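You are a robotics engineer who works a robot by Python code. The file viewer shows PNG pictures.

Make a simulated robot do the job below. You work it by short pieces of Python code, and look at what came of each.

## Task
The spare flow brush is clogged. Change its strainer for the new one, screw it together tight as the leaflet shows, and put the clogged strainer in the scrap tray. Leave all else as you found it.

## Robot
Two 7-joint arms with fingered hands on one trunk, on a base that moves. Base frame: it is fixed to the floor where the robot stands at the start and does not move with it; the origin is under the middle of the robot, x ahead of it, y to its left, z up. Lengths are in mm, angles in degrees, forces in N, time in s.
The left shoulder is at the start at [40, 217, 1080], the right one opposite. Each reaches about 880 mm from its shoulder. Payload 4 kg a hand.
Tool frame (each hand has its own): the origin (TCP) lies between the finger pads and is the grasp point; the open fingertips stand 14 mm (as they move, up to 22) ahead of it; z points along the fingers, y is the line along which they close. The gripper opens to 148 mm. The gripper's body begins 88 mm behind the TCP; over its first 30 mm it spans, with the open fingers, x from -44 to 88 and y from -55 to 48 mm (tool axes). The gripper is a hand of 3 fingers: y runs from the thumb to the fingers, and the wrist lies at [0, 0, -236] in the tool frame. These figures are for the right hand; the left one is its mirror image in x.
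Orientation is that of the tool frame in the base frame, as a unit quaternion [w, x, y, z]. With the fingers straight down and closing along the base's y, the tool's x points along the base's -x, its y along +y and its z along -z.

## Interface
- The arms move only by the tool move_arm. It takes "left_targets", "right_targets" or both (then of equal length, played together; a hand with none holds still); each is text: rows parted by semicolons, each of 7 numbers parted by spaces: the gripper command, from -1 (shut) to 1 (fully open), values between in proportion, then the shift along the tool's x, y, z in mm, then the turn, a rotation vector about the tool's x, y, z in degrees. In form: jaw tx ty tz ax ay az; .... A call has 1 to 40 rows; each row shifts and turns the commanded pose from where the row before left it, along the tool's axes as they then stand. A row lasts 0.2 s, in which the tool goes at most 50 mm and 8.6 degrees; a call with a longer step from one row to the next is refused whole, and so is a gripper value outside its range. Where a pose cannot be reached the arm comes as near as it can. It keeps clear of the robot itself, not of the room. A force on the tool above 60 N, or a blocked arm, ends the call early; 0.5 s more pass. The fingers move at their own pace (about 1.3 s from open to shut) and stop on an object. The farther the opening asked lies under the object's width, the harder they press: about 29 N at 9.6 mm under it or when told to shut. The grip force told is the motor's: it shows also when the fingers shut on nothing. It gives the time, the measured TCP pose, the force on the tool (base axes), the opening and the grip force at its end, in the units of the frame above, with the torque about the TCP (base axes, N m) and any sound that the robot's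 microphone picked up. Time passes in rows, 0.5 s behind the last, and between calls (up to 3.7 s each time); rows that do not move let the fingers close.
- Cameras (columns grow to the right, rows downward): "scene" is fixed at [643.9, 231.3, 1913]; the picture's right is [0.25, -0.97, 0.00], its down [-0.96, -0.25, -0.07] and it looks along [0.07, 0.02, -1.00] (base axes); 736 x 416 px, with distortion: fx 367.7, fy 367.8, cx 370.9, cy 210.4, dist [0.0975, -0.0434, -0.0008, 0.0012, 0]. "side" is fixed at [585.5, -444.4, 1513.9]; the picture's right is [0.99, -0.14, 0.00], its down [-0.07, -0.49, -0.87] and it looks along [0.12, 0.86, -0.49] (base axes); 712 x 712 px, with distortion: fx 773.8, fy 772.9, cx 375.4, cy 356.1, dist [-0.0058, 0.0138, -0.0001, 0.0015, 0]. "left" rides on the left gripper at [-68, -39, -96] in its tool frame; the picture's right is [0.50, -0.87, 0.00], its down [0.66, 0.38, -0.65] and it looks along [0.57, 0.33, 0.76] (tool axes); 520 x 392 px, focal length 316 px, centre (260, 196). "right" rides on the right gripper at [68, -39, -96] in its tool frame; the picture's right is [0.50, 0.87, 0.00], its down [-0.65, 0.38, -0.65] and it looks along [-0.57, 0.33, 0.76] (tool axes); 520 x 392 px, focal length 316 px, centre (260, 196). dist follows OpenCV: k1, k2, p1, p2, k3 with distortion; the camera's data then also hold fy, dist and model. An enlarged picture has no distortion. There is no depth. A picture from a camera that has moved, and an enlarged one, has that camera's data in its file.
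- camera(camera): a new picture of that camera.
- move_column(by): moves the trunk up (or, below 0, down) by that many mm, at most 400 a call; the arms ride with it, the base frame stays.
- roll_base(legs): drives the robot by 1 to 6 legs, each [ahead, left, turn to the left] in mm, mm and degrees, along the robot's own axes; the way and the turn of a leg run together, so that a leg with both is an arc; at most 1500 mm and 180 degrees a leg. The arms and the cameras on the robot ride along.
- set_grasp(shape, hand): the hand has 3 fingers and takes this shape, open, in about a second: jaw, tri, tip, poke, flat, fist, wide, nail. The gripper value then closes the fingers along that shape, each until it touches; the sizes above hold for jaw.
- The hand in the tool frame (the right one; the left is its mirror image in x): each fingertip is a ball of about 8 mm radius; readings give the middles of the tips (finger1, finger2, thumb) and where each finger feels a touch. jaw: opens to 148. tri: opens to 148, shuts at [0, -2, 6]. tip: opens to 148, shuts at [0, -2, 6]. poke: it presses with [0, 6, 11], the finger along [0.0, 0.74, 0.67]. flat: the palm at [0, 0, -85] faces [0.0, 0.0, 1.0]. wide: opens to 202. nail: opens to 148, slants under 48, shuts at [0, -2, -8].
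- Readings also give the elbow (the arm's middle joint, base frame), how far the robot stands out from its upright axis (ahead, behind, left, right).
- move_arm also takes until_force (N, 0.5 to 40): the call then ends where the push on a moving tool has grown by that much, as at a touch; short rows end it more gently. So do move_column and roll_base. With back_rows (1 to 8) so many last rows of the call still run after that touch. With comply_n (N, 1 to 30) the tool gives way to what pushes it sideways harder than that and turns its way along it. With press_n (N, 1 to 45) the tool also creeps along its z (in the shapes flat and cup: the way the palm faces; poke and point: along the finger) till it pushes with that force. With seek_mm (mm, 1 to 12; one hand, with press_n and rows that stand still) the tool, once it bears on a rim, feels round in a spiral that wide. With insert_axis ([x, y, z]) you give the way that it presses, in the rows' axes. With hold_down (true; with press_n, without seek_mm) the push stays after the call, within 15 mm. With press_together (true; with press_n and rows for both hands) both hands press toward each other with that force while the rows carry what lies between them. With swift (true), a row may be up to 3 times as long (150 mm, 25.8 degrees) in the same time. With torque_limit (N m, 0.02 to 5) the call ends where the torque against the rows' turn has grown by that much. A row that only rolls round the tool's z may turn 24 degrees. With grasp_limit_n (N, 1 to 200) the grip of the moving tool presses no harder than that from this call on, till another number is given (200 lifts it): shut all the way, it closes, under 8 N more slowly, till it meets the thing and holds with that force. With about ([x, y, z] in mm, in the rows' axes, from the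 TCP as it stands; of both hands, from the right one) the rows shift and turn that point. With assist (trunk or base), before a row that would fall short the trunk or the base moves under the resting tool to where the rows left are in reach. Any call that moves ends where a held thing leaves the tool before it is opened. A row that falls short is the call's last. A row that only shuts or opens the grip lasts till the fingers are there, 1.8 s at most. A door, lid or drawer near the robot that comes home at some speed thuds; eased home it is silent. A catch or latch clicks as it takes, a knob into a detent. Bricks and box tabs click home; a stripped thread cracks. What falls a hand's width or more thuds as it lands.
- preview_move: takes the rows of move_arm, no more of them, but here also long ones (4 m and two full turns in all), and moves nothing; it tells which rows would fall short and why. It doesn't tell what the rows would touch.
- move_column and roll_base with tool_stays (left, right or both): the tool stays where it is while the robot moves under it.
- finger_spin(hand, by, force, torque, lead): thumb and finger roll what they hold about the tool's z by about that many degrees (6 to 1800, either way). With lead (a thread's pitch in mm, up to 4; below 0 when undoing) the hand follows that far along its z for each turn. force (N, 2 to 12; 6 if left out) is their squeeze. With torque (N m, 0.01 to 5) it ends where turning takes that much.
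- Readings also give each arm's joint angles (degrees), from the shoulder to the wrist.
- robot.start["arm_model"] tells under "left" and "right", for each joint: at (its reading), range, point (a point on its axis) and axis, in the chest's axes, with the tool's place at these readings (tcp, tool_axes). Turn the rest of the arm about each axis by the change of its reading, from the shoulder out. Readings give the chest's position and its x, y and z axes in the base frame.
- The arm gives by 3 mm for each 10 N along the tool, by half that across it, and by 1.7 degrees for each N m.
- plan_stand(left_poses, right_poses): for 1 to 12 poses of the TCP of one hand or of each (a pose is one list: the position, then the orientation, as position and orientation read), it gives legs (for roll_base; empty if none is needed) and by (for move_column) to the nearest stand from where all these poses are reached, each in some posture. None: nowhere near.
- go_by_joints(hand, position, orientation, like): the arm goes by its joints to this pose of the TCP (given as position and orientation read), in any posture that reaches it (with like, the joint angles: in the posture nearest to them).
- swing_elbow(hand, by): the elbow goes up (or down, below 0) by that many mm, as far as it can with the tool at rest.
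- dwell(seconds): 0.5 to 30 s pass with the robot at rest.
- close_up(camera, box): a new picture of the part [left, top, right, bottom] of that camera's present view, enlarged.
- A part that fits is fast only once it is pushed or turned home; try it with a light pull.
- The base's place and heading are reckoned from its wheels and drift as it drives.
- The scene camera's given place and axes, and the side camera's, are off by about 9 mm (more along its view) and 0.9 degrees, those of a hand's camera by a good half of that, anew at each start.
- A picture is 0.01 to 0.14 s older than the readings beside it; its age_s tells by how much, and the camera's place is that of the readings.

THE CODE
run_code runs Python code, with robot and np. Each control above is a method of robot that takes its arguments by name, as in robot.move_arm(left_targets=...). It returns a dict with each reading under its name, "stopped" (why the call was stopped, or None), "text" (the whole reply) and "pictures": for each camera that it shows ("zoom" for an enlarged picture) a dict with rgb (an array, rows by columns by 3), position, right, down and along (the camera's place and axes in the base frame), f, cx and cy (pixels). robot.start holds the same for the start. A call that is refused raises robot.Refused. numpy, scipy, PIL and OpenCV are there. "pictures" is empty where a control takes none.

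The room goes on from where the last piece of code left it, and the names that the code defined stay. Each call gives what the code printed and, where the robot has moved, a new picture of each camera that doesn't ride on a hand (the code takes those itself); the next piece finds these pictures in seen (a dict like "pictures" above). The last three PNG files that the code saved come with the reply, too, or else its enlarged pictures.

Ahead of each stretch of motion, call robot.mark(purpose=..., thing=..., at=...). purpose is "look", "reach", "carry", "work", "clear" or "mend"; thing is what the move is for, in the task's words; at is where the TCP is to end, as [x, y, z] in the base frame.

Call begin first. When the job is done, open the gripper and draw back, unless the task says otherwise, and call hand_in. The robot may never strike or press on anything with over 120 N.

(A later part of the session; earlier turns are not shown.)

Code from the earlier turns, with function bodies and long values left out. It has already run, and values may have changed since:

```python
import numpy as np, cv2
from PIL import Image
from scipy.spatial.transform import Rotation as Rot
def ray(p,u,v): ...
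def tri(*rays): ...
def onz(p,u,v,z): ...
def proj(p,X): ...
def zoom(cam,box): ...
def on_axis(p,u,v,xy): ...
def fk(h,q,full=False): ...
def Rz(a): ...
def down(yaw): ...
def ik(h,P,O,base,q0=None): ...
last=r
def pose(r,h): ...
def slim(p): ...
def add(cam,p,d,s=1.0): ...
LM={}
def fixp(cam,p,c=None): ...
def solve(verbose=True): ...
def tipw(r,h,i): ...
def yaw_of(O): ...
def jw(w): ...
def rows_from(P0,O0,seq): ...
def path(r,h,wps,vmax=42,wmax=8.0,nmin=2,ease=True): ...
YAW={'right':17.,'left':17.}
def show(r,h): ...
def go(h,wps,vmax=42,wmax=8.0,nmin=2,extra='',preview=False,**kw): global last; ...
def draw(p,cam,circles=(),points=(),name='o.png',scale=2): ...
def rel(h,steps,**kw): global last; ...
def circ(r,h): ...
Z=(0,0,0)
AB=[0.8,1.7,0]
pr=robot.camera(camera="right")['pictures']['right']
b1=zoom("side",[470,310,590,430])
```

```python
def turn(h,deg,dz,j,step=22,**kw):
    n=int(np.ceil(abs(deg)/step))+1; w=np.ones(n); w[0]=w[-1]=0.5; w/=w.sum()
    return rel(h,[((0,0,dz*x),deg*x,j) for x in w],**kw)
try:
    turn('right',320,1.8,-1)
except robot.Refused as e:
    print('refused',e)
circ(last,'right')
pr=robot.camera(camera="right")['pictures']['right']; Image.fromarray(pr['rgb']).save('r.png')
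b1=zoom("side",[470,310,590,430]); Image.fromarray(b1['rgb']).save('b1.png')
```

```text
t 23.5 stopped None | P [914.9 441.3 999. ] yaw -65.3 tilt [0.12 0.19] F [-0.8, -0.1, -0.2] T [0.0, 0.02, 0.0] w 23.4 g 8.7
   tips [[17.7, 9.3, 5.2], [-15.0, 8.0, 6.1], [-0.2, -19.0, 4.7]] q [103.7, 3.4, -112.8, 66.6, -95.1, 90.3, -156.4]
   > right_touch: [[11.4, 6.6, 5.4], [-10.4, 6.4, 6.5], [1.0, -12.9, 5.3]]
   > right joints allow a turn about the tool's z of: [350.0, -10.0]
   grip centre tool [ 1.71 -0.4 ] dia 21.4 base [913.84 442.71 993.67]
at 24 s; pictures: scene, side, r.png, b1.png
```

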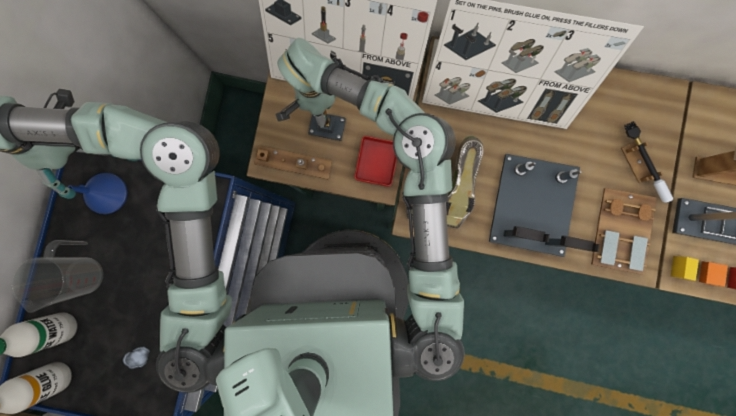

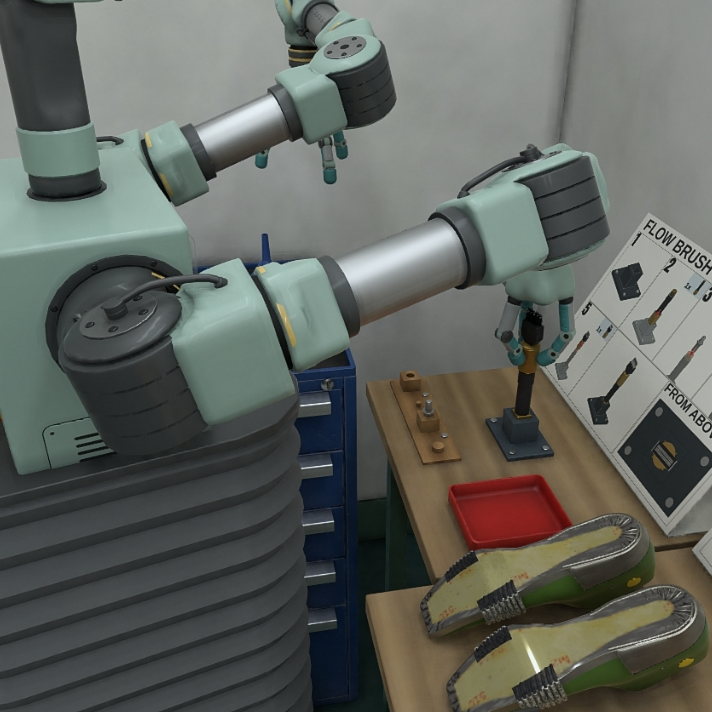

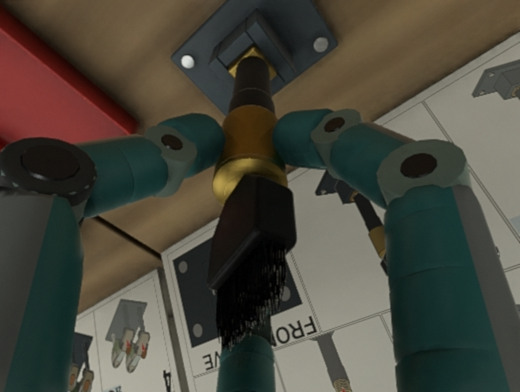

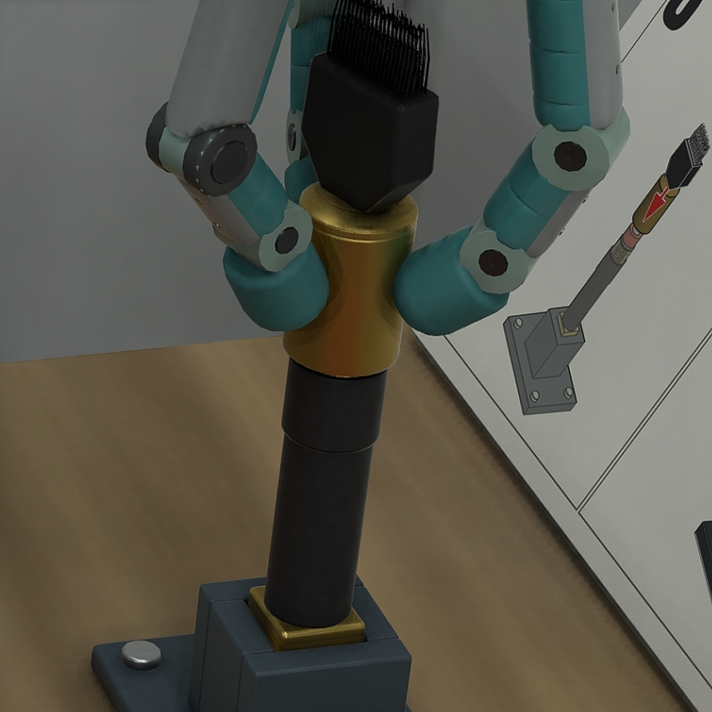

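```python
def spin_rows(deg,dz,j,step=23):
    n=int(np.ceil(abs(deg)/step))+1; w=np.ones(n); w[0]=w[-1]=0.5; w/=w.sum()
    return [((0,0,dz*x),deg*x,j) for x in w]
def pics(h='right',box=[470,310,590,430]):
    global pr,b1
    pr=robot.camera(camera=h)['pictures'][h]; Image.fromarray(pr['rgb']).save('r.png')
    b1=zoom("side",box); Image.fromarray(b1['rgb']).save('b1.png')
rel('right',[(Z,0,jw(37))]+spin_rows(-320,0,jw(37))+[(Z,0,-1),(Z,0,-1)]+spin_rows(320,1.8,-1)+[((0,0,3),0,-1),(Z,0,-1),(Z,0,-1)])
circ(last,'right'); pics()
```

```text
t 32.6 stopped None | P [ 913.5  440.3 1001.9] yaw -65.3 tilt [-0.13  0.22] F [0.0, 0.2, -3.8] T [0.01, 0.04, -0.03] w 21.9 g 8.8
   tips [[15.9, 9.3, 4.9], [-16.1, 9.3, 6.3], [-0.2, -17.8, 6.4]] q [103.7, 3.5, -112.8, 66.8, -95.0, 90.4, -156.3]
   > left_mean force: [-0.31, 0.46, 0.38]
   > right_mean force: [-0.17, -0.14, -3.39]
   > right_touch: [[10.3, 7.2, 4.5], [-11.0, 6.4, 5.8], [-0.5, -13.3, 6.1]]
   > right joints allow a turn about the tool's z of: [350.0, -10.0]
   grip centre tool [-0.1   0.47] dia 20.5 base [913.96 440.43 996.03]
at 33 s; pictures: scene, side, r.png, b1.png
```

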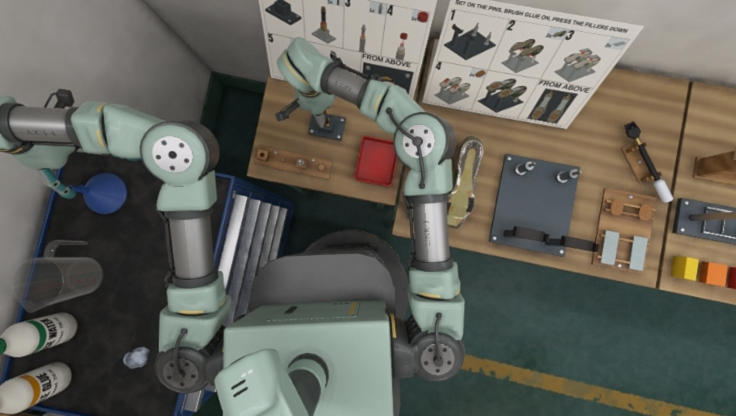

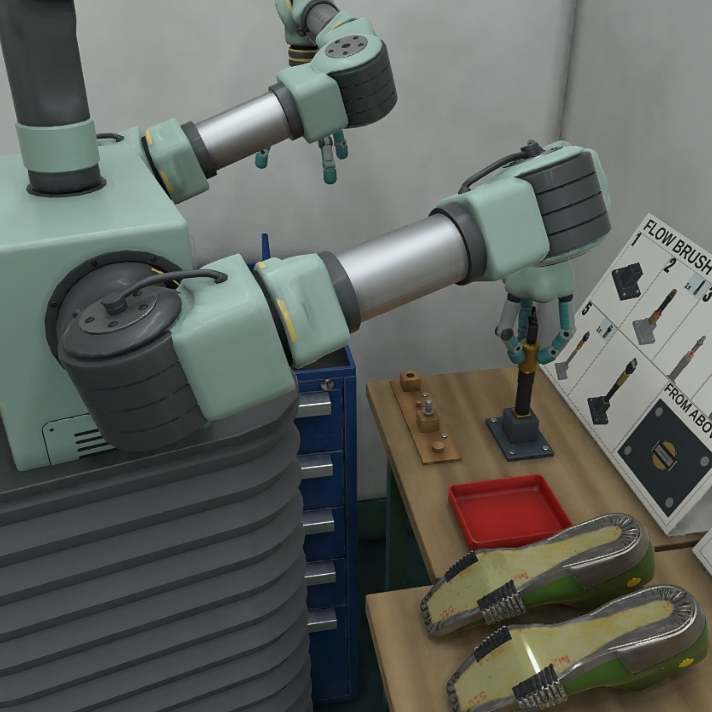

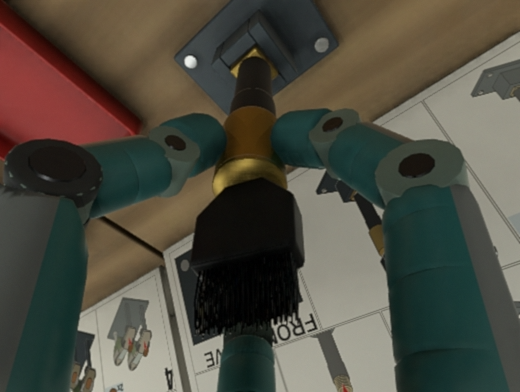

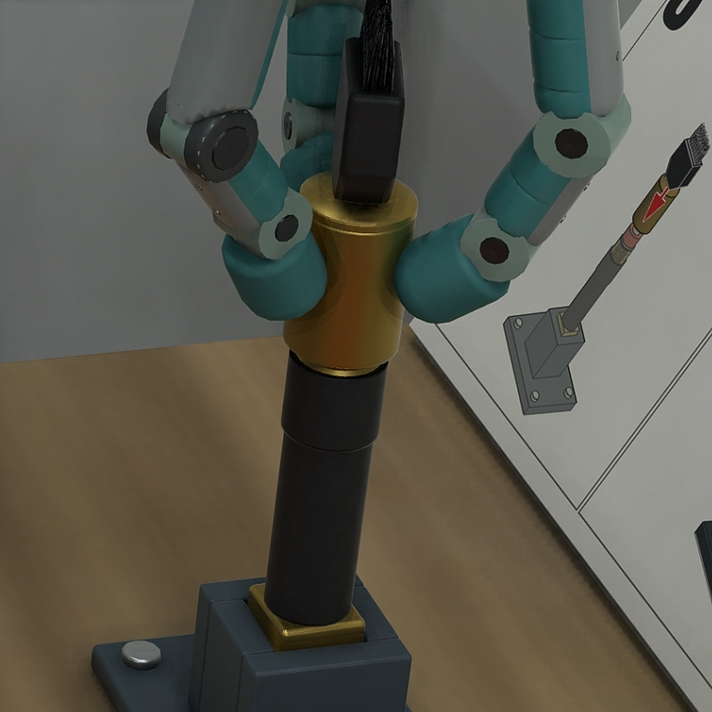

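```python
rel('right',[((0,0,-2),0,jw(37))]+spin_rows(-320,-1,jw(37))+[(Z,0,-1),(Z,0,-1)]+spin_rows(320,1.8,-1)+[((0,0,3),0,-1),(Z,0,-1),(Z,0,-1)])
circ(last,'right'); pics()
```

```text
t 40.8 stopped None | P [ 916.   440.3 1003.8] yaw -65.2 tilt [-0.07  0.32] F [-0.4, -1.3, -3.7] T [0.01, 0.0, -0.01] w 20.3 g 8.8
   tips [[16.4, 9.5, 5.9], [-17.0, 10.1, 6.2], [0.0, -15.8, 6.1]] q [105.1, 3.7, -112.5, 66.8, -94.4, 91.4, -157.1]
   > left_mean force: [0.36, -0.29, -0.08]
   > right_mean force: [-0.61, 0.3, -3.34]
   > right_touch: [[10.7, 8.3, 4.3], [-11.9, 7.8, 6.1], [-1.1, -11.0, 6.2]]
   > right joints allow a turn about the tool's z of: [350.0, -10.0]
   grip centre tool [-0.43  2.45] dia 20.5 base [918.39 440.96 997.73]
at 41 s; pictures: scene, side, r.png, b1.png
```

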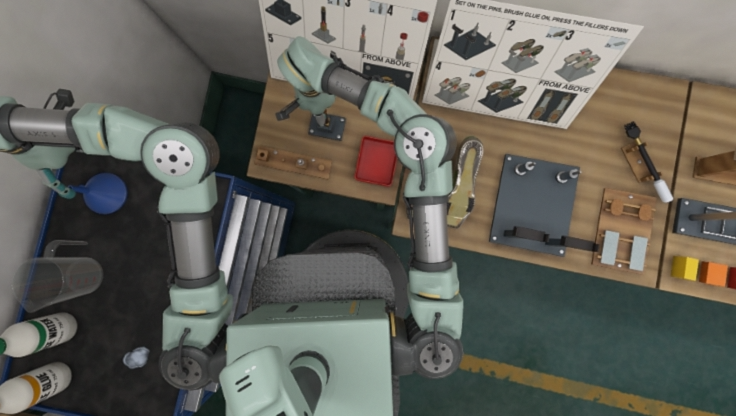

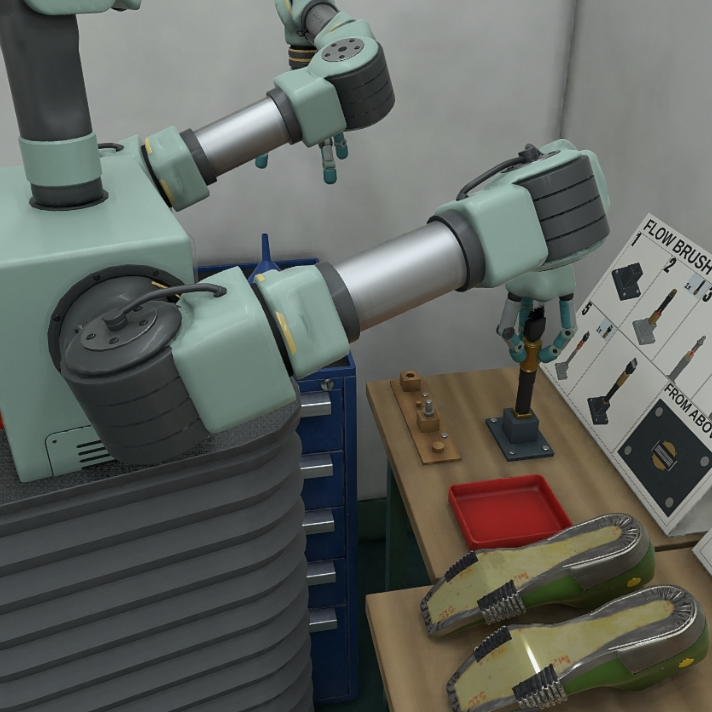

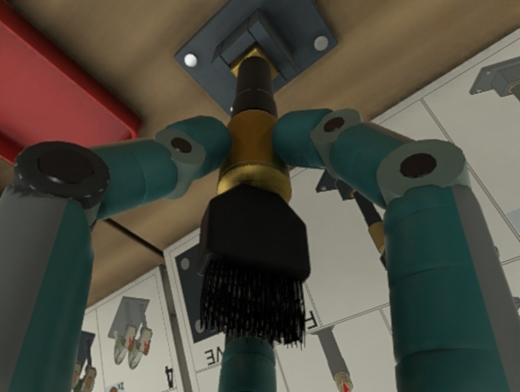

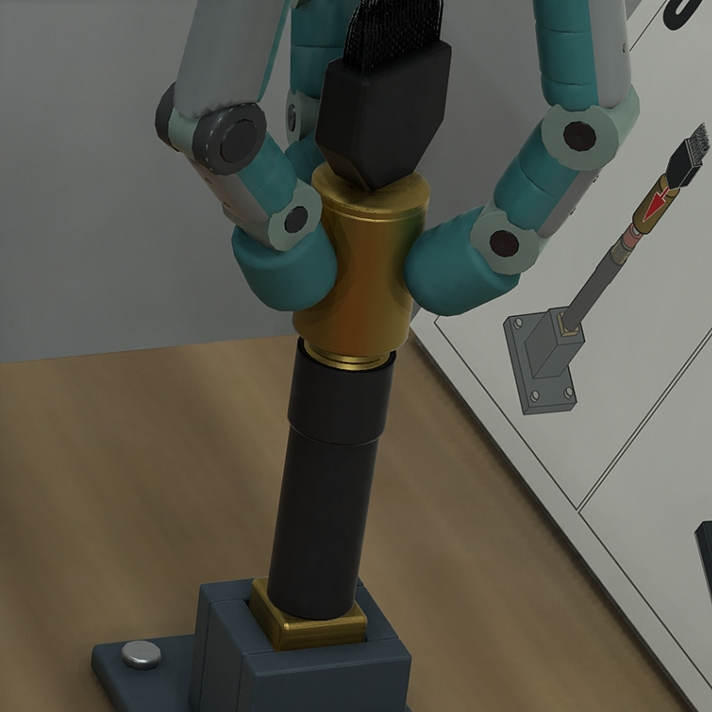

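```python
rel('right',[((0,0,-3),0,-1),(Z,0,jw(37))]+spin_rows(-320,0,jw(37))+[(Z,0,-1),(Z,0,-1)]+spin_rows(320,1.8,-1)+[((0,0,3),0,-1),(Z,0,-1),(Z,0,-1)])
circ(last,'right'); pics()
```

```text
t 50.1 stopped None | P [ 915.1  442.  1006.8] yaw -65.1 tilt [-0.42  0.4 ] F [0.9, 0.1, -1.2] T [-0.01, -0.01, 0.02] w 22.2 g 6.5
   tips [[16.3, 10.4, 4.7], [-16.2, 9.4, 5.3], [0.9, -17.9, 5.8]] q [105.2, 3.4, -113.0, 66.1, -93.5, 91.2, -157.8]
   > left_mean force: [-0.22, 0.26, 0.11]
   > right_mean force: [-0.19, -0.02, -0.6]
   > right_touch: [[11.2, 8.1, 6.1], [-10.7, 6.4, 6.1], [-2.2, -13.5, 6.1]]
   > right joints allow a turn about the tool's z of: [330.0, -10.0]
   grip centre tool [0.33 0.75] dia 21.3 base [ 915.6   442.65 1001.53]
at 50 s; pictures: scene, side, r.png, b1.png
```

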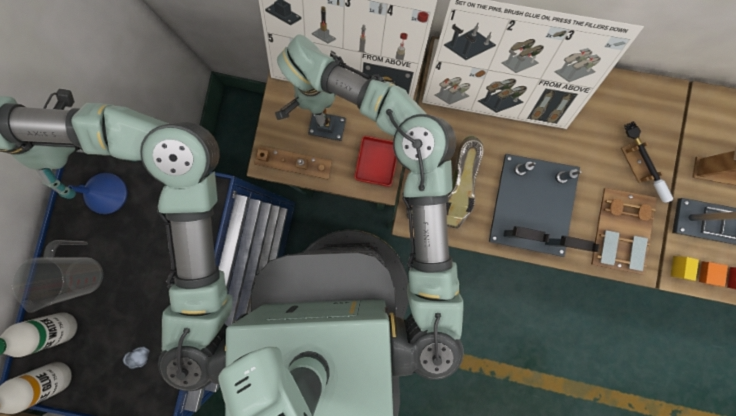

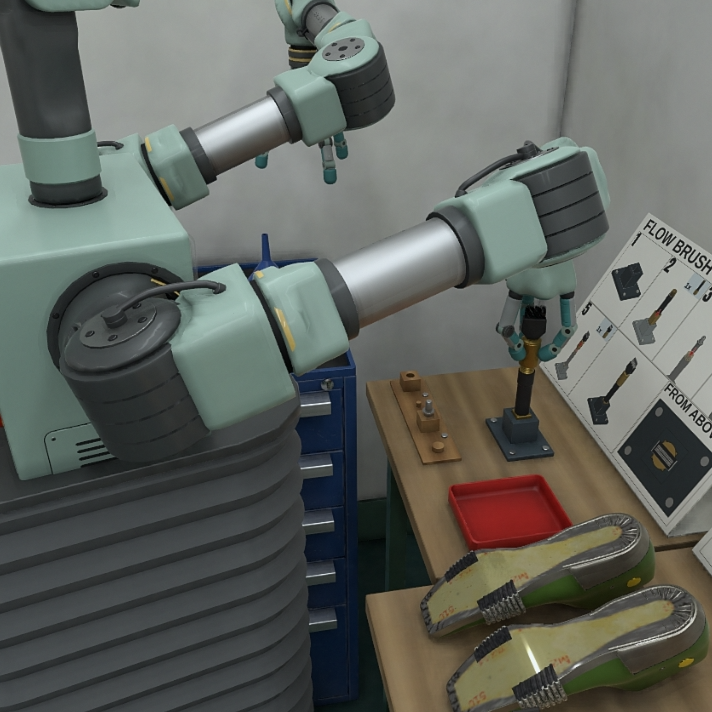

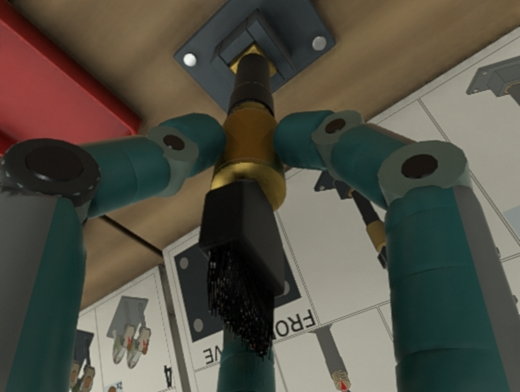

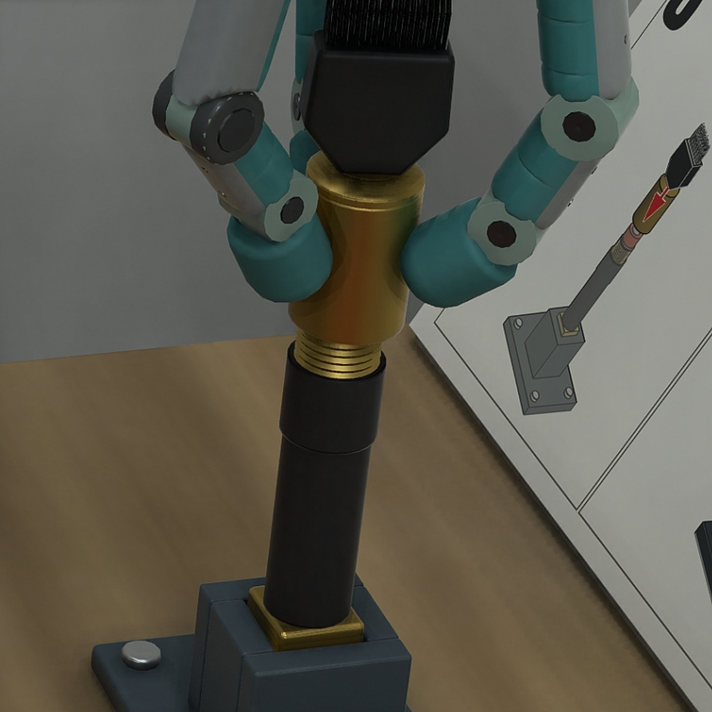

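```python
HEAD=np.array([914.9,441.0,1006.3])
base=(369.7,266,17.2,last['chest position'][2]); print(base)
qR=last['right_joint angles']; qL=last['left_joint angles']
for P,y in [((900,60,1230),270),((920,100,1200),275),((900,100,1260),275)]:
    print(P,*ik('right',P,down(y),base,qR))
go('right',[((HEAD[0],HEAD[1],1045),295,-1),((912,380,1110),292,-1),((910,90,1230),280,-1)],preview=True)
go('left',[((914.6,440.6,1060),40,jw(40))],preview=True)
go('left',[((914.6,440.6,1060),-80,jw(40))],preview=True)
for y in (40,-80,160):
  for seed in ([100,10,-90,70,130,-110,170+y],[100,10,-90,70,-110,105,0]):
    print(y,*ik('left',(914.6,440.6,1060),down(y),base,seed))
```

```text
(369.7, 266, 17.2, 1211.9)
(900, 60, 1230) [ 146.   49. -129.   91.  -98.  120. -172.] 0.0 [ 696. -135. 1415.]
(920, 100, 1200) [ 138.   46. -125.   90.  -96.  114. -170.] 0.0 [ 725. -108. 1405.]
(900, 100, 1260) [ 146.   43. -127.   87.  -94.  122. -176.] 0.0 [ 702. -100. 1438.]
right hand would fall short: row 11, 12 (row 11: joint 7 at its end (1 is at the shoulder); short by 42.0 mm and 1.0 degrees; another posture of the arm reaches the last pose; with assist the robot looks for a place from which the rows are in reach)
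right fingertips at the last pose, as now bent (base frame): [[916.0, 107.0, 1224.0], [921.0, 75.0, 1223.0], [891.0, 87.0, 1223.0]]
left hand would fall short: row 4, 5, 6, 7, 8, 9, 10, 11, 12 (row 4: joint 2, 6 at its end (1 is at the shoulder); short by 16.0 mm and 1.0 degrees; the last pose is in reach with the trunk moved by -150.0 mm; with assist the robot looks for a place from which the rows are in reach)
left fingertips at the last pose, as now bent (base frame): [[942.0, 516.0, 1055.0], [833.0, 425.0, 1056.0], [966.0, 376.0, 1055.0]]
left hand would fall short: row 4, 5, 6, 7, 8, 9, 10 (row 4: joint 2, 6 at its end (1 is at the shoulder); short by 3.0 mm and 1.0 degrees; the last pose is in reach with the trunk moved by -150.0 mm; with assist the robot looks for a place from which the rows are in reach)
left fingertips at the last pose, as now bent (base frame): [[967.0, 377.0, 1056.0], [942.0, 516.0, 1056.0], [833.0, 425.0, 1056.0]]
40 [ 100.    6.  -92.   65.  137. -114.  209.] 0.0 [ 682.  597. 1274.]
40 [ 102.    6.  -97.   65. -112.  110.  -45.] 0.0 [ 680.  596. 1287.]
-80 [ 100.    6.  -92.   65.  137. -114.   89.] 0.0 [ 682.  598. 1274.]
-80 [ 102.    6.  -97.   65. -112.  110. -165.] 0.0 [ 680.  596. 1287.]
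160 [ 100.    6.  -92.   65.  137. -114.  329.] 0.0 [ 682.  598. 1274.]
160 [ 102.    6.  -97.   65. -112.  110.   75.] 0.0 [ 680.  596. 1287.]
at 50 s; pictures: scene, side
```

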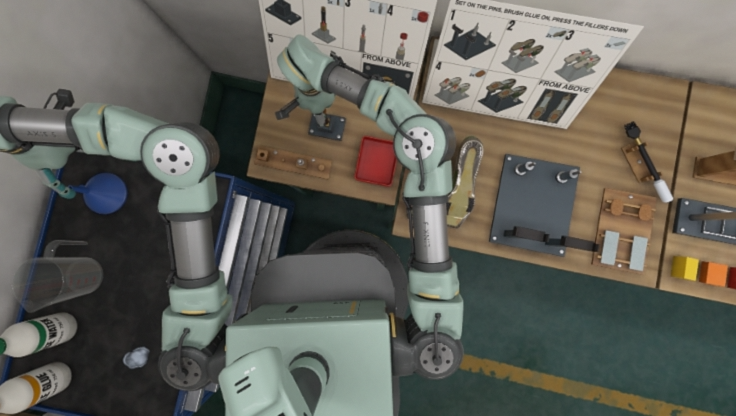

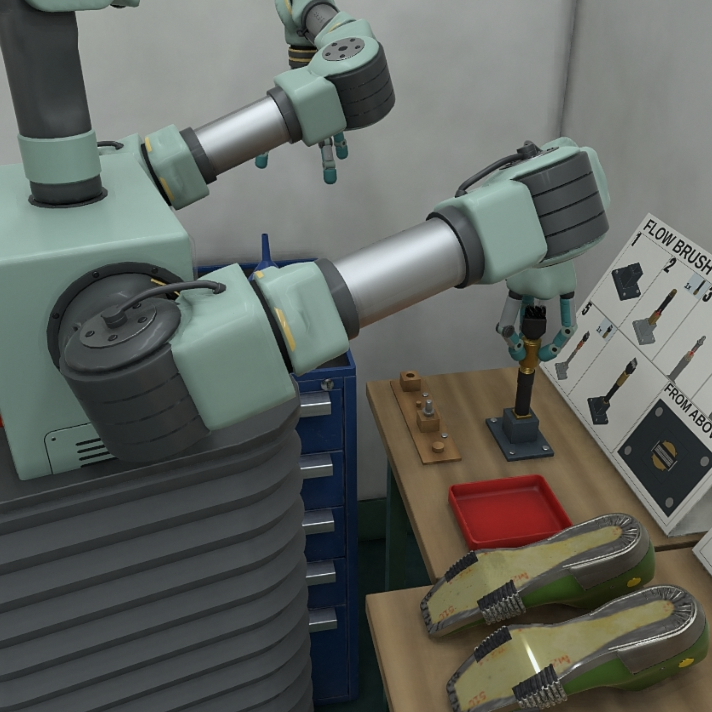

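```python
robot.mark(purpose="carry",thing="flow brush head (hold aside)",at=[910,90,1230])
rel('right',[((0,0,5),0,-1),((0,0,10),0,-1),((0,0,14),0,-1),((0,0,14),0,-1)])
circ(last,'right'); pics(box=[480,310,580,410])
```

```text
t 52.2 stopped None | P [ 914.6  441.1 1049.2] yaw -65.3 tilt [-0.42  0.41] F [0.8, 0.3, -0.2] T [0.03, -0.02, -0.01] w 22.2 g 9.1
   tips [[16.8, 10.4, 5.1], [-16.2, 9.4, 5.3], [0.9, -17.9, 5.8]] q [109.3, 3.3, -112.4, 64.9, -91.8, 95.4, -160.9]
   > right_touch: [[11.0, 8.2, 5.5], [-10.9, 6.1, 6.3], [-0.8, -11.8, 5.7]]
   > right joints allow a turn about the tool's z of: [330.0, -10.0]
   grip centre tool [0.57 0.9 ] dia 21.6 base [ 915.14  442.04 1043.8 ]
at 52 s; pictures: scene, side, r.png, b1.png
```

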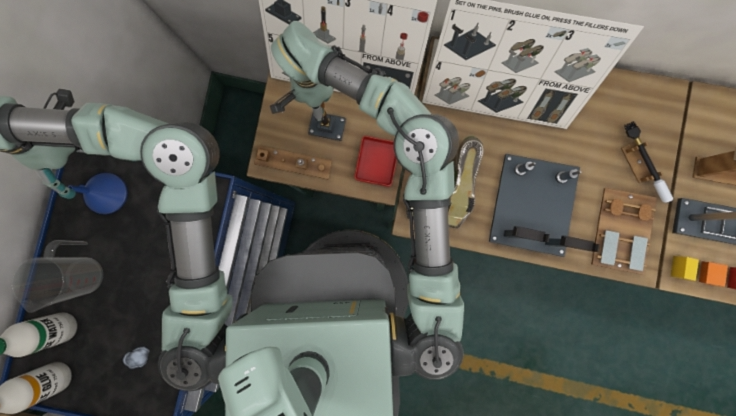

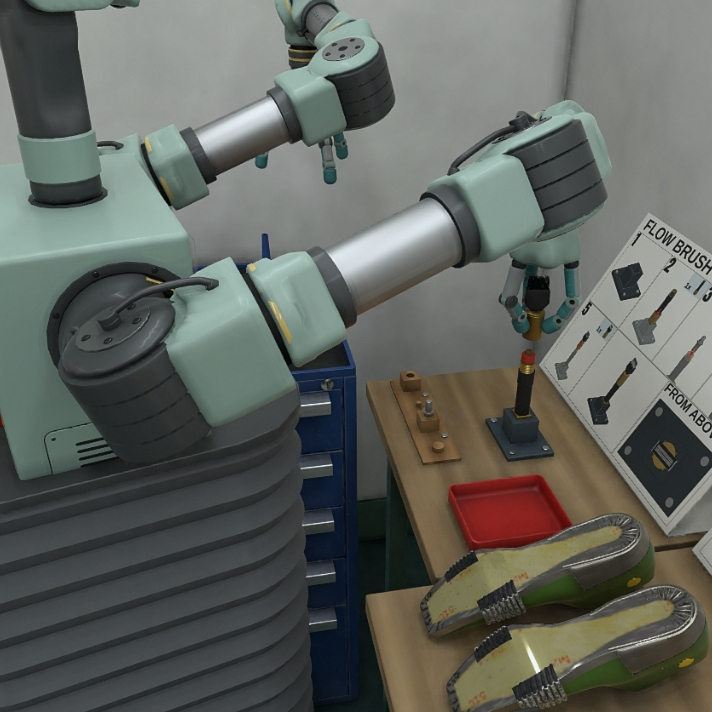

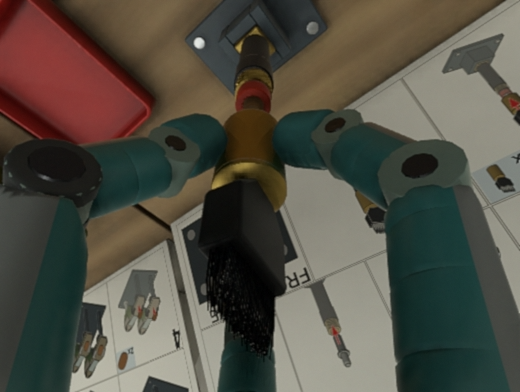

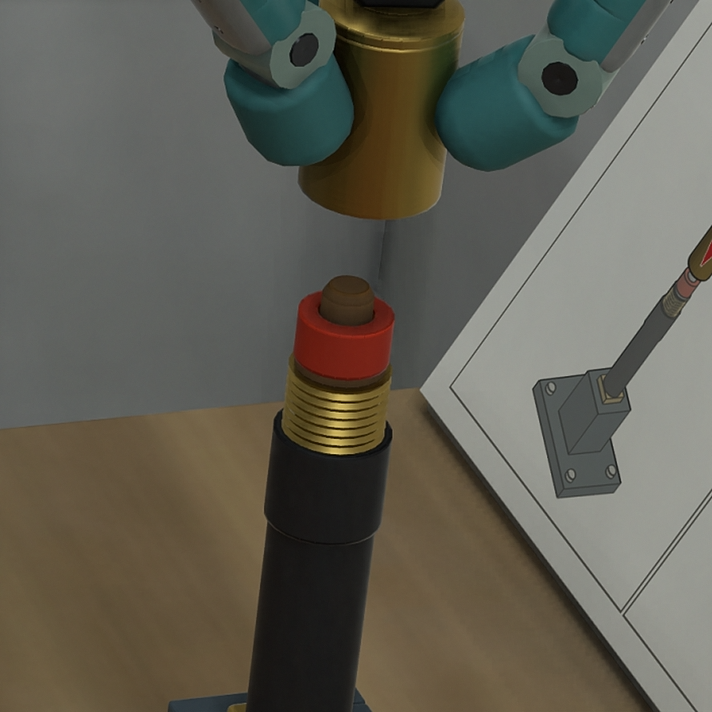

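```python
REF_r=pr; REF_b=b1; REF_last=last
REF_z=zoom("right",[200,40,310,130])
go('right',[((912,370,1105),286,-1),((910,95,1225),258,-1)],vmax=36)
circ(last,'right')
s1=zoom("side",[495,335,560,400]); s2=zoom("scene",[295,92,357,142])
```

```text
t 54.9 stopped None | P [ 910.6   93.4 1224.6] yaw -101.9 tilt [0.09 0.07] F [-1.1, 0.5, -0.9] T [0.01, 0.02, 0.03] w 22.0 g 9.0
   tips [[14.9, 9.7, 4.9], [-16.2, 9.4, 5.3], [-0.2, -18.3, 5.2]] q [141.4, 46.3, -124.9, 91.2, -96.4, 116.9, -154.4]
   > right_touch: [[10.9, 7.9, 4.6], [-11.8, 5.4, 5.8], [-1.1, -12.4, 5.0]]
   > right joints allow a turn about the tool's z of: [350.0, -10.0]
   grip centre tool [-0.56 -0.04] dia 20.5 base [ 910.46   92.87 1219.47]
at 55 s; pictures: scene, side, 080_zoom.png, 082_zoom.png, 083_zoom.png
```

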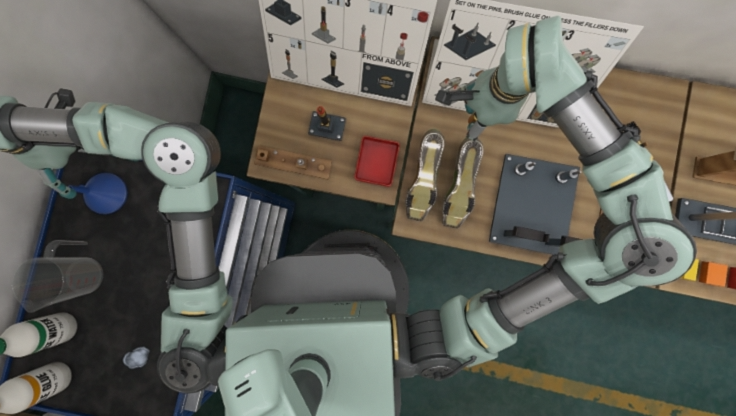

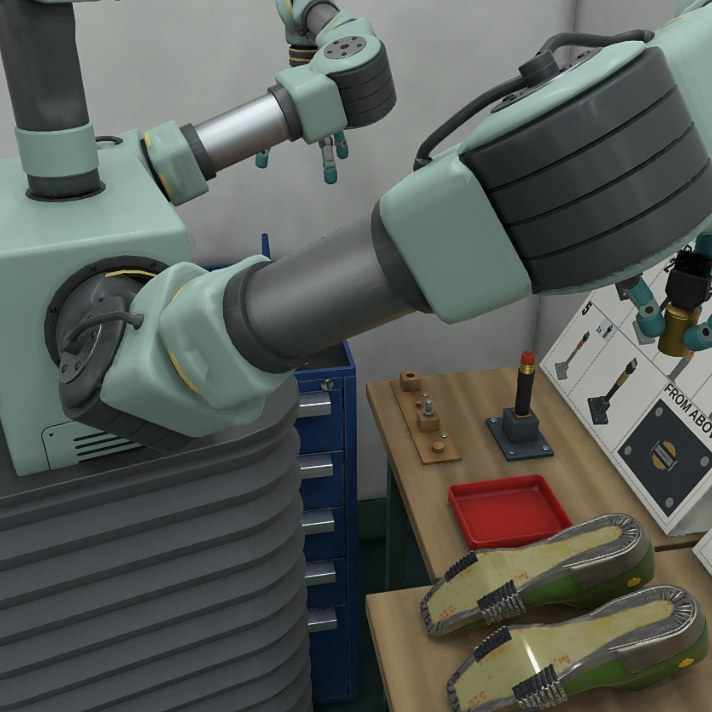

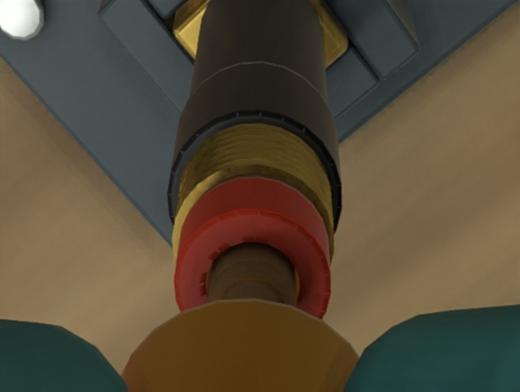

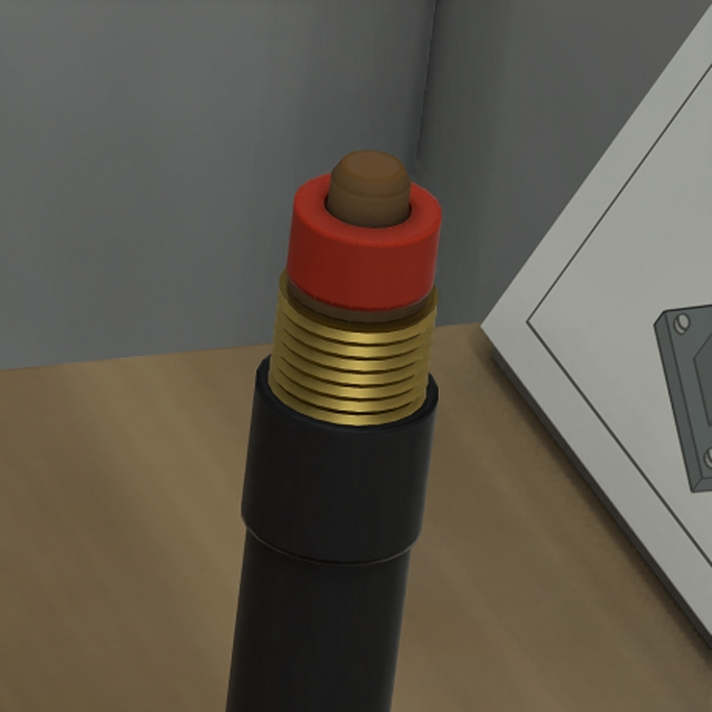

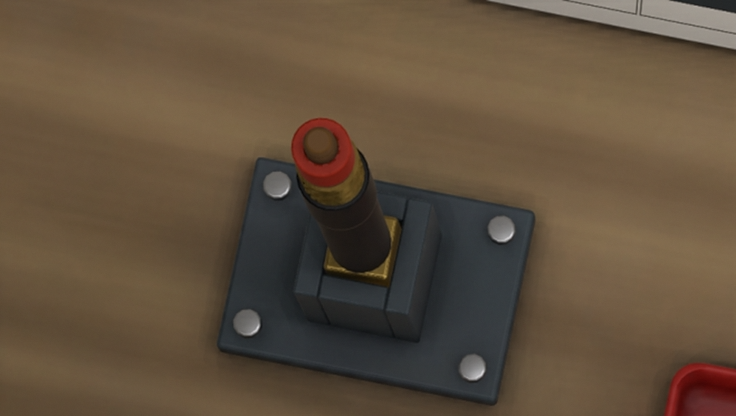

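```python
S1=fixp('side',s1); S2=fixp('scene',s2)
print('ring top',*tri(ray(S1,368,207),ray(S2,322,148))); print('pin top',*tri(ray(S1,372,162),ray(S2,320,144)))
ax=(914.6,440.6)
for k,(a,b) in {'ring top':((294,202),(442,212)),'ring bot':((287,268),(436,278)),'thread top':((280,284),(438,294)),'collar top':((256,378),(438,390)),'pin':((329,196),(411,200))}.items():
    A=on_axis(S1,*a,ax);Bq=on_axis(S1,*b,ax);print(k,(A+Bq)/2,np.linalg.norm(A-Bq))
base=(369.7,266,17.2,last['chest position'][2])
q,e,el=ik('left',(880,480,1170),down(-200),base,[110,0,-92,55,150,-125,-31]); print(q,e,el)
def quat(O):
    x=Rot.from_matrix(O).as_quat(); return [float(x[3]),float(x[0]),float(x[1]),float(x[2])]
robot.mark(purpose="reach",thing="red ring",at=[915,441,996])
try:
    last=robot.go_by_joints(hand="left",position=[880,480,1170],orientation=quat(down(-200)),like=[float(x) for x in q]); YAW['left']=-200.; show(last,'left'); show(last,'right')
except robot.Refused as ex: print('refused',ex)
```

```text
ring top [915.32 440.35 994.91] [0.3, 0.3]
pin top [ 914.6   439.73 1001.72] [0.1, 0.1]
ring top [914.95 440.37 994.87] 18.237856117483023
ring bot [915.18 440.28 985.35] 18.4433373249977
thread top [915.12 440.29 983.02] 19.575912763302284
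collar top [915.12 440.25 969.12] 22.70192395460363
pin [915.08 440.39 996.15] 10.090949643796682
[ 110.   13.  -91.   69.  151. -125.  -26.] 0.0 [ 649.  631. 1348.]
t 62.0 stopped None | P [ 880.3  480.5 1170.1] yaw 160.0 tilt [-0.02 -0.11] F [-1.0, 0.1, -0.2] T [-0.02, 0.01, 0.01] w 147.9 g 0.1
   tips [[-70.9, 41.0, 5.3], [70.7, 41.0, 6.6], [0.5, -81.7, 5.8]] q [110.7, 13.4, -90.1, 70.1, 151.8, -125.7, -24.6]
   > right_touch: [[10.6, 9.2, 6.5], [-11.5, 6.7, 6.4], [-1.7, -12.0, 5.6]]
t 62.0 stopped None | P [ 910.4   93.1 1224.3] yaw -101.8 tilt [ 0.14 -0.18] F [-0.1, 0.1, -0.6] T [-0.02, -0.01, -0.02] w 21.0 g 9.8
   tips [[16.4, 10.7, 5.7], [-16.2, 9.4, 5.3], [-0.2, -16.8, 4.5]] q [141.7, 46.1, -125.2, 91.3, -96.4, 116.9, -154.3]
   > right_touch: [[10.6, 9.2, 6.5], [-11.5, 6.7, 6.4], [-1.7, -12.0, 5.6]]
at 62 s; pictures: scene, side
```

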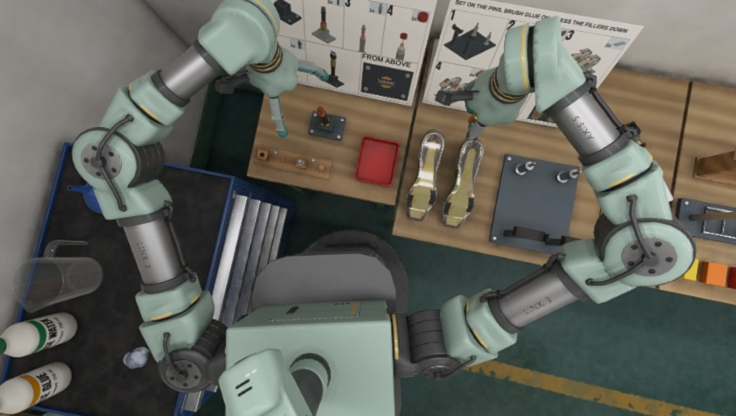

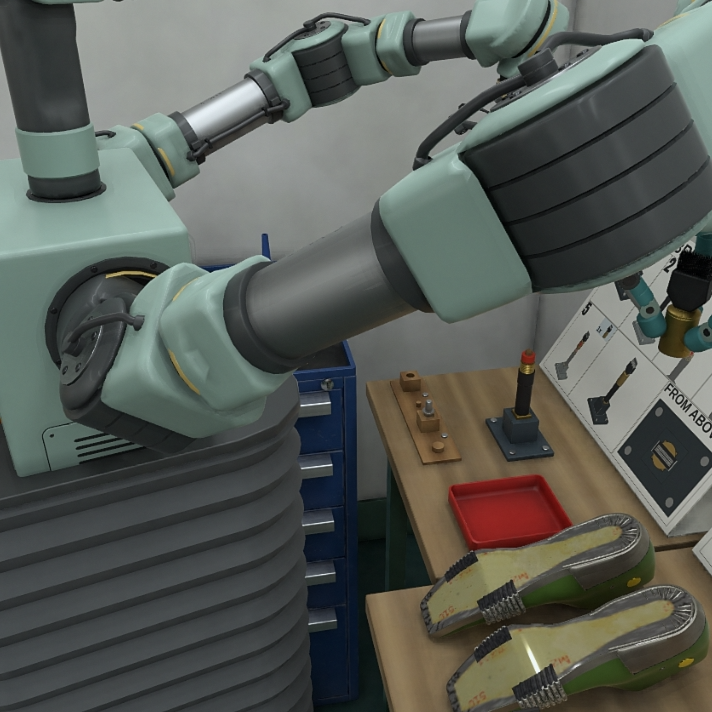

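```python
l1=robot.camera(camera="left")['pictures']['left']; L1=last
l1a=zoom("left",[190,0,520,249])
for k in LM: print(k,proj(l1a,LM[k]))
RING=np.array([915.0,440.4,990.5])
go('left',[((908,448,1075),-200,jw(60)),((RING[0],RING[1],1028),-200,jw(36))],vmax=32)
l2=robot.camera(camera="left")['pictures']['left']; Image.fromarray(l2['rgb']).save('l2.png')
Image.fromarray(l1a['rgb']).save('l1a.png')
b1=zoom("side",[480,305,580,405]); Image.fromarray(b1['rgb']).save('b1.png')
```

```text
hole [ 104.28 -311.61]
screw1 [ 100.98 -208.23]
smallpeg [  46.6  -179.74]
strainer_top [ -9.92 -77.74]
screw2 [  6.11 -20.29]
bigpeg [-38.01   2.32]
bs_nl [120.24  32.14]
bs_nr [ 60.04 120.98]
bs_fr [110.21 155.83]
board_nr [-84.54   6.01]
board_fr [-16.21  54.76]
board_nl [  87.77 -412.  ]
bs_fl [171.75  75.43]
sleeve0 [113.81 181.49]
t 63.8 stopped None | P [ 913.9  440.9 1027.6] yaw 160.0 tilt [-0.02 -0.11] F [-0.7, 0.1, 0.6] T [-0.01, -0.05, 0.01] w 46.9 g 2.3
   tips [[-23.3, 13.7, 6.0], [24.0, 14.2, 5.6], [0.5, -37.2, 6.5]] q [94.6, 7.4, -88.6, 67.7, 131.1, -114.1, -29.2]
   > right_touch: [[10.7, 8.9, 7.0], [-10.9, 7.6, 6.0], [-1.9, -12.1, 6.2]]
   > left joints allow a turn about the tool's z of: [170.0, -230.0]
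at 64 s; pictures: scene, side, l2.png, l1a.png, b1.png
```

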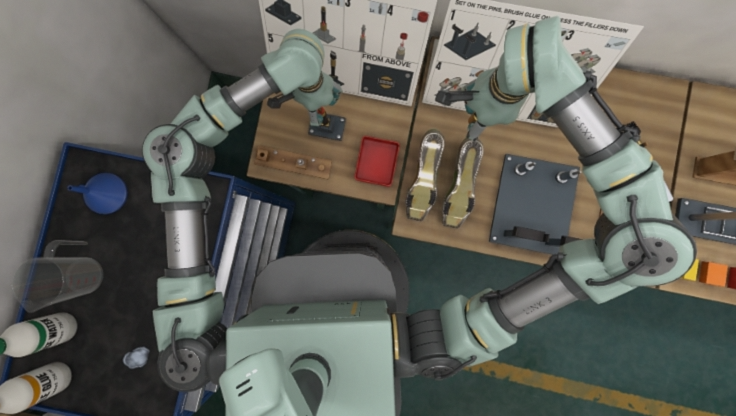

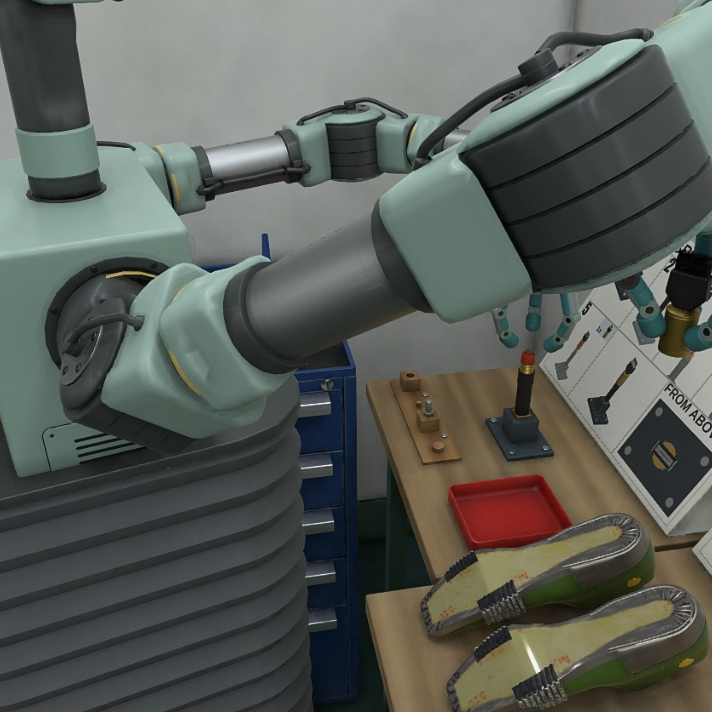

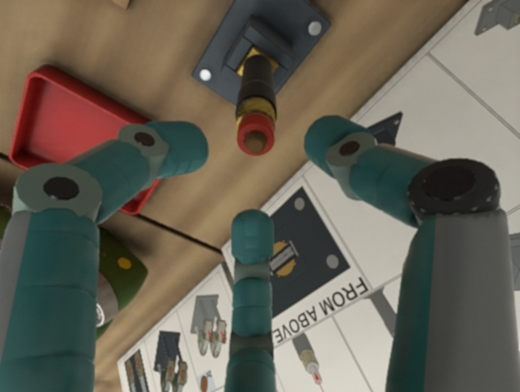

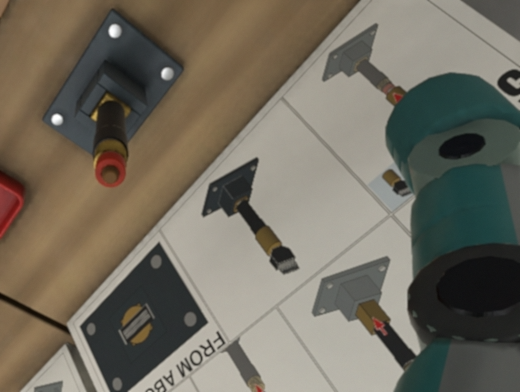

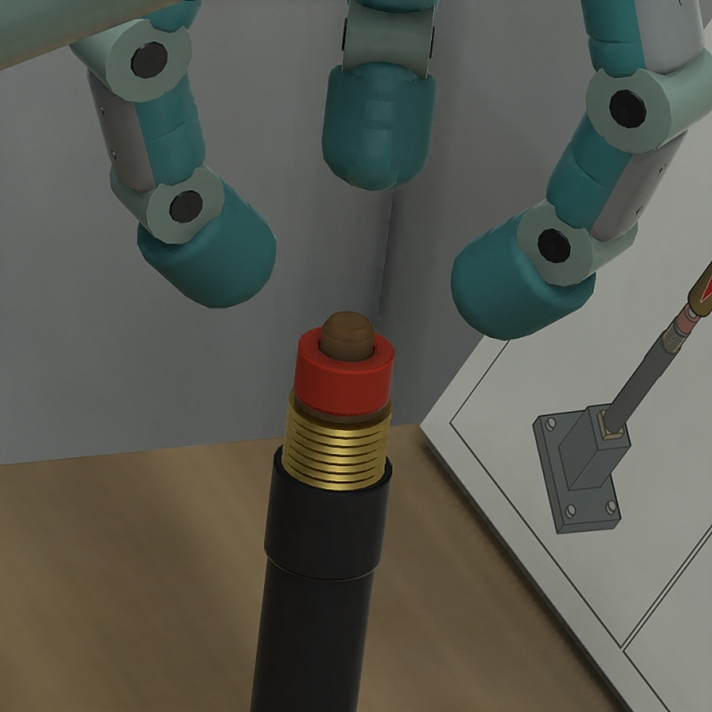

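```python
rr=robot.camera(camera="left"); print([k for k in rr.keys()])
l2a=zoom("left",[175,0,375,170])
LM['ring0']=np.array([915.1,440.4,994.9]); add('side',s1,{'ring0':(368,207)},2); add('scene',s2,{'ring0':(322,148)},2)
add('left',l1a,{'bs_nl':(114.5,31),'bs_nr':(56.5,119.5),'bs_fl':(167.5,74),'ring0':(110.5,171)},0.8)
for k in ['bs_nl','bs_nr','bs_fl','ring0']: print(k,proj(l2a,LM[k]))
```

```text
['stopped', 'text', 'taken', 'pictures']
bs_nl [240.76 -37.71]
bs_nr [104.33 176.33]
bs_fl [360.48  70.17]
ring0 [226.33 327.11]
at 64 s; pictures: 094_zoom.png
```

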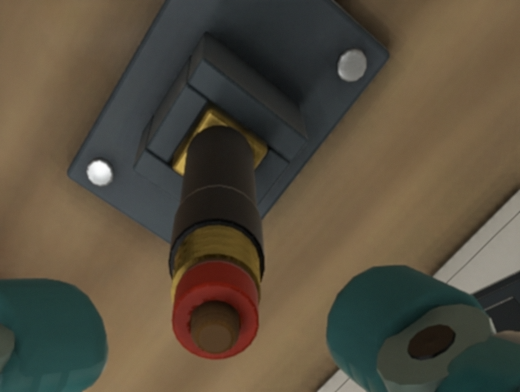

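```python
add('left',l2a,{'bs_nr':(99,172),'bs_fl':(352,65),'ring0':(215,320)},1.5)
solve()
P,O=pose(last,'left')
print('ring in tool',O.T@(LM['ring0']-P))
b1=zoom("side",[480,305,580,405]); l2=robot.camera(camera="left")['pictures']['left']
tp=[P+O@np.array([26*np.cos(a),26*np.sin(a),6]) for a in np.radians([150,30,270])]
draw(b1,'side',[(LM['ring0'],9.15)],tp+[P+O@np.array([0,0,6])],name='o1.png',scale=1)
draw(l2,'left',[(LM['ring0'],9.15)],tp+[P+O@np.array([0,0,6])],name='o2.png',scale=2)
```

```text
scene [ -7.54   1.57 -10.26  -0.5    0.25  -0.33]
side [-11.69  -1.44  -1.58  -0.16   0.19  -0.77]
right [ 4.88  4.18  5.18 -0.59 -0.29 -0.22]
left [ 1.71  1.75 -0.46  0.03  0.08  0.21]
hole [781.2  590.52 879.47] [0.79 1.8  2.  ]
screw1 [801.08 563.17 860.07] [0.78 1.47 1.78]
smallpeg [784.67 533.9  865.28] [0.75 1.46 1.92]
strainer_top [788.25 478.97 902.72] [0.67 1.07 1.6 ]
screw2 [808.01 451.85 860.09] [0.68 0.99 1.77]
bigpeg [791.86 421.89 864.93] [0.71 0.91 1.68]
bs_nl [888.6  478.19 862.2 ] [0.62 0.8  1.66]
bs_nr [893.33 398.57 862.14] [0.62 0.64 1.66]
bs_fr [943.21 401.91 862.21] [0.64 0.55 1.66]
board_nr [766.42 395.45 854.74] [0.86 1.16 1.78]
board_fr [820.51 399.39 856.01] [0.7  0.81 1.71]
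board_nl [752.73 612.02 857.35] [0.84 2.02 2.15]
bs_fl [937.97 481.28 862.2 ] [0.71 0.77 1.67]
sleeve0 [ 914.43  440.49 1005.43] [0.66 0.63 1.14]
ring0 [914.97 440.34 994.97] [0.56 0.72 1.12]
rms 0.5902788342733692 bad [('side', (np.float64(567.7474914127822), np.float64(844.235053842555), np.float64(1153.2920297823505)), array([ 2.6, -0.2]))]
ring in tool [ 1.19  0.09 32.63]
at 64 s; pictures: o1.png, o2.png
```

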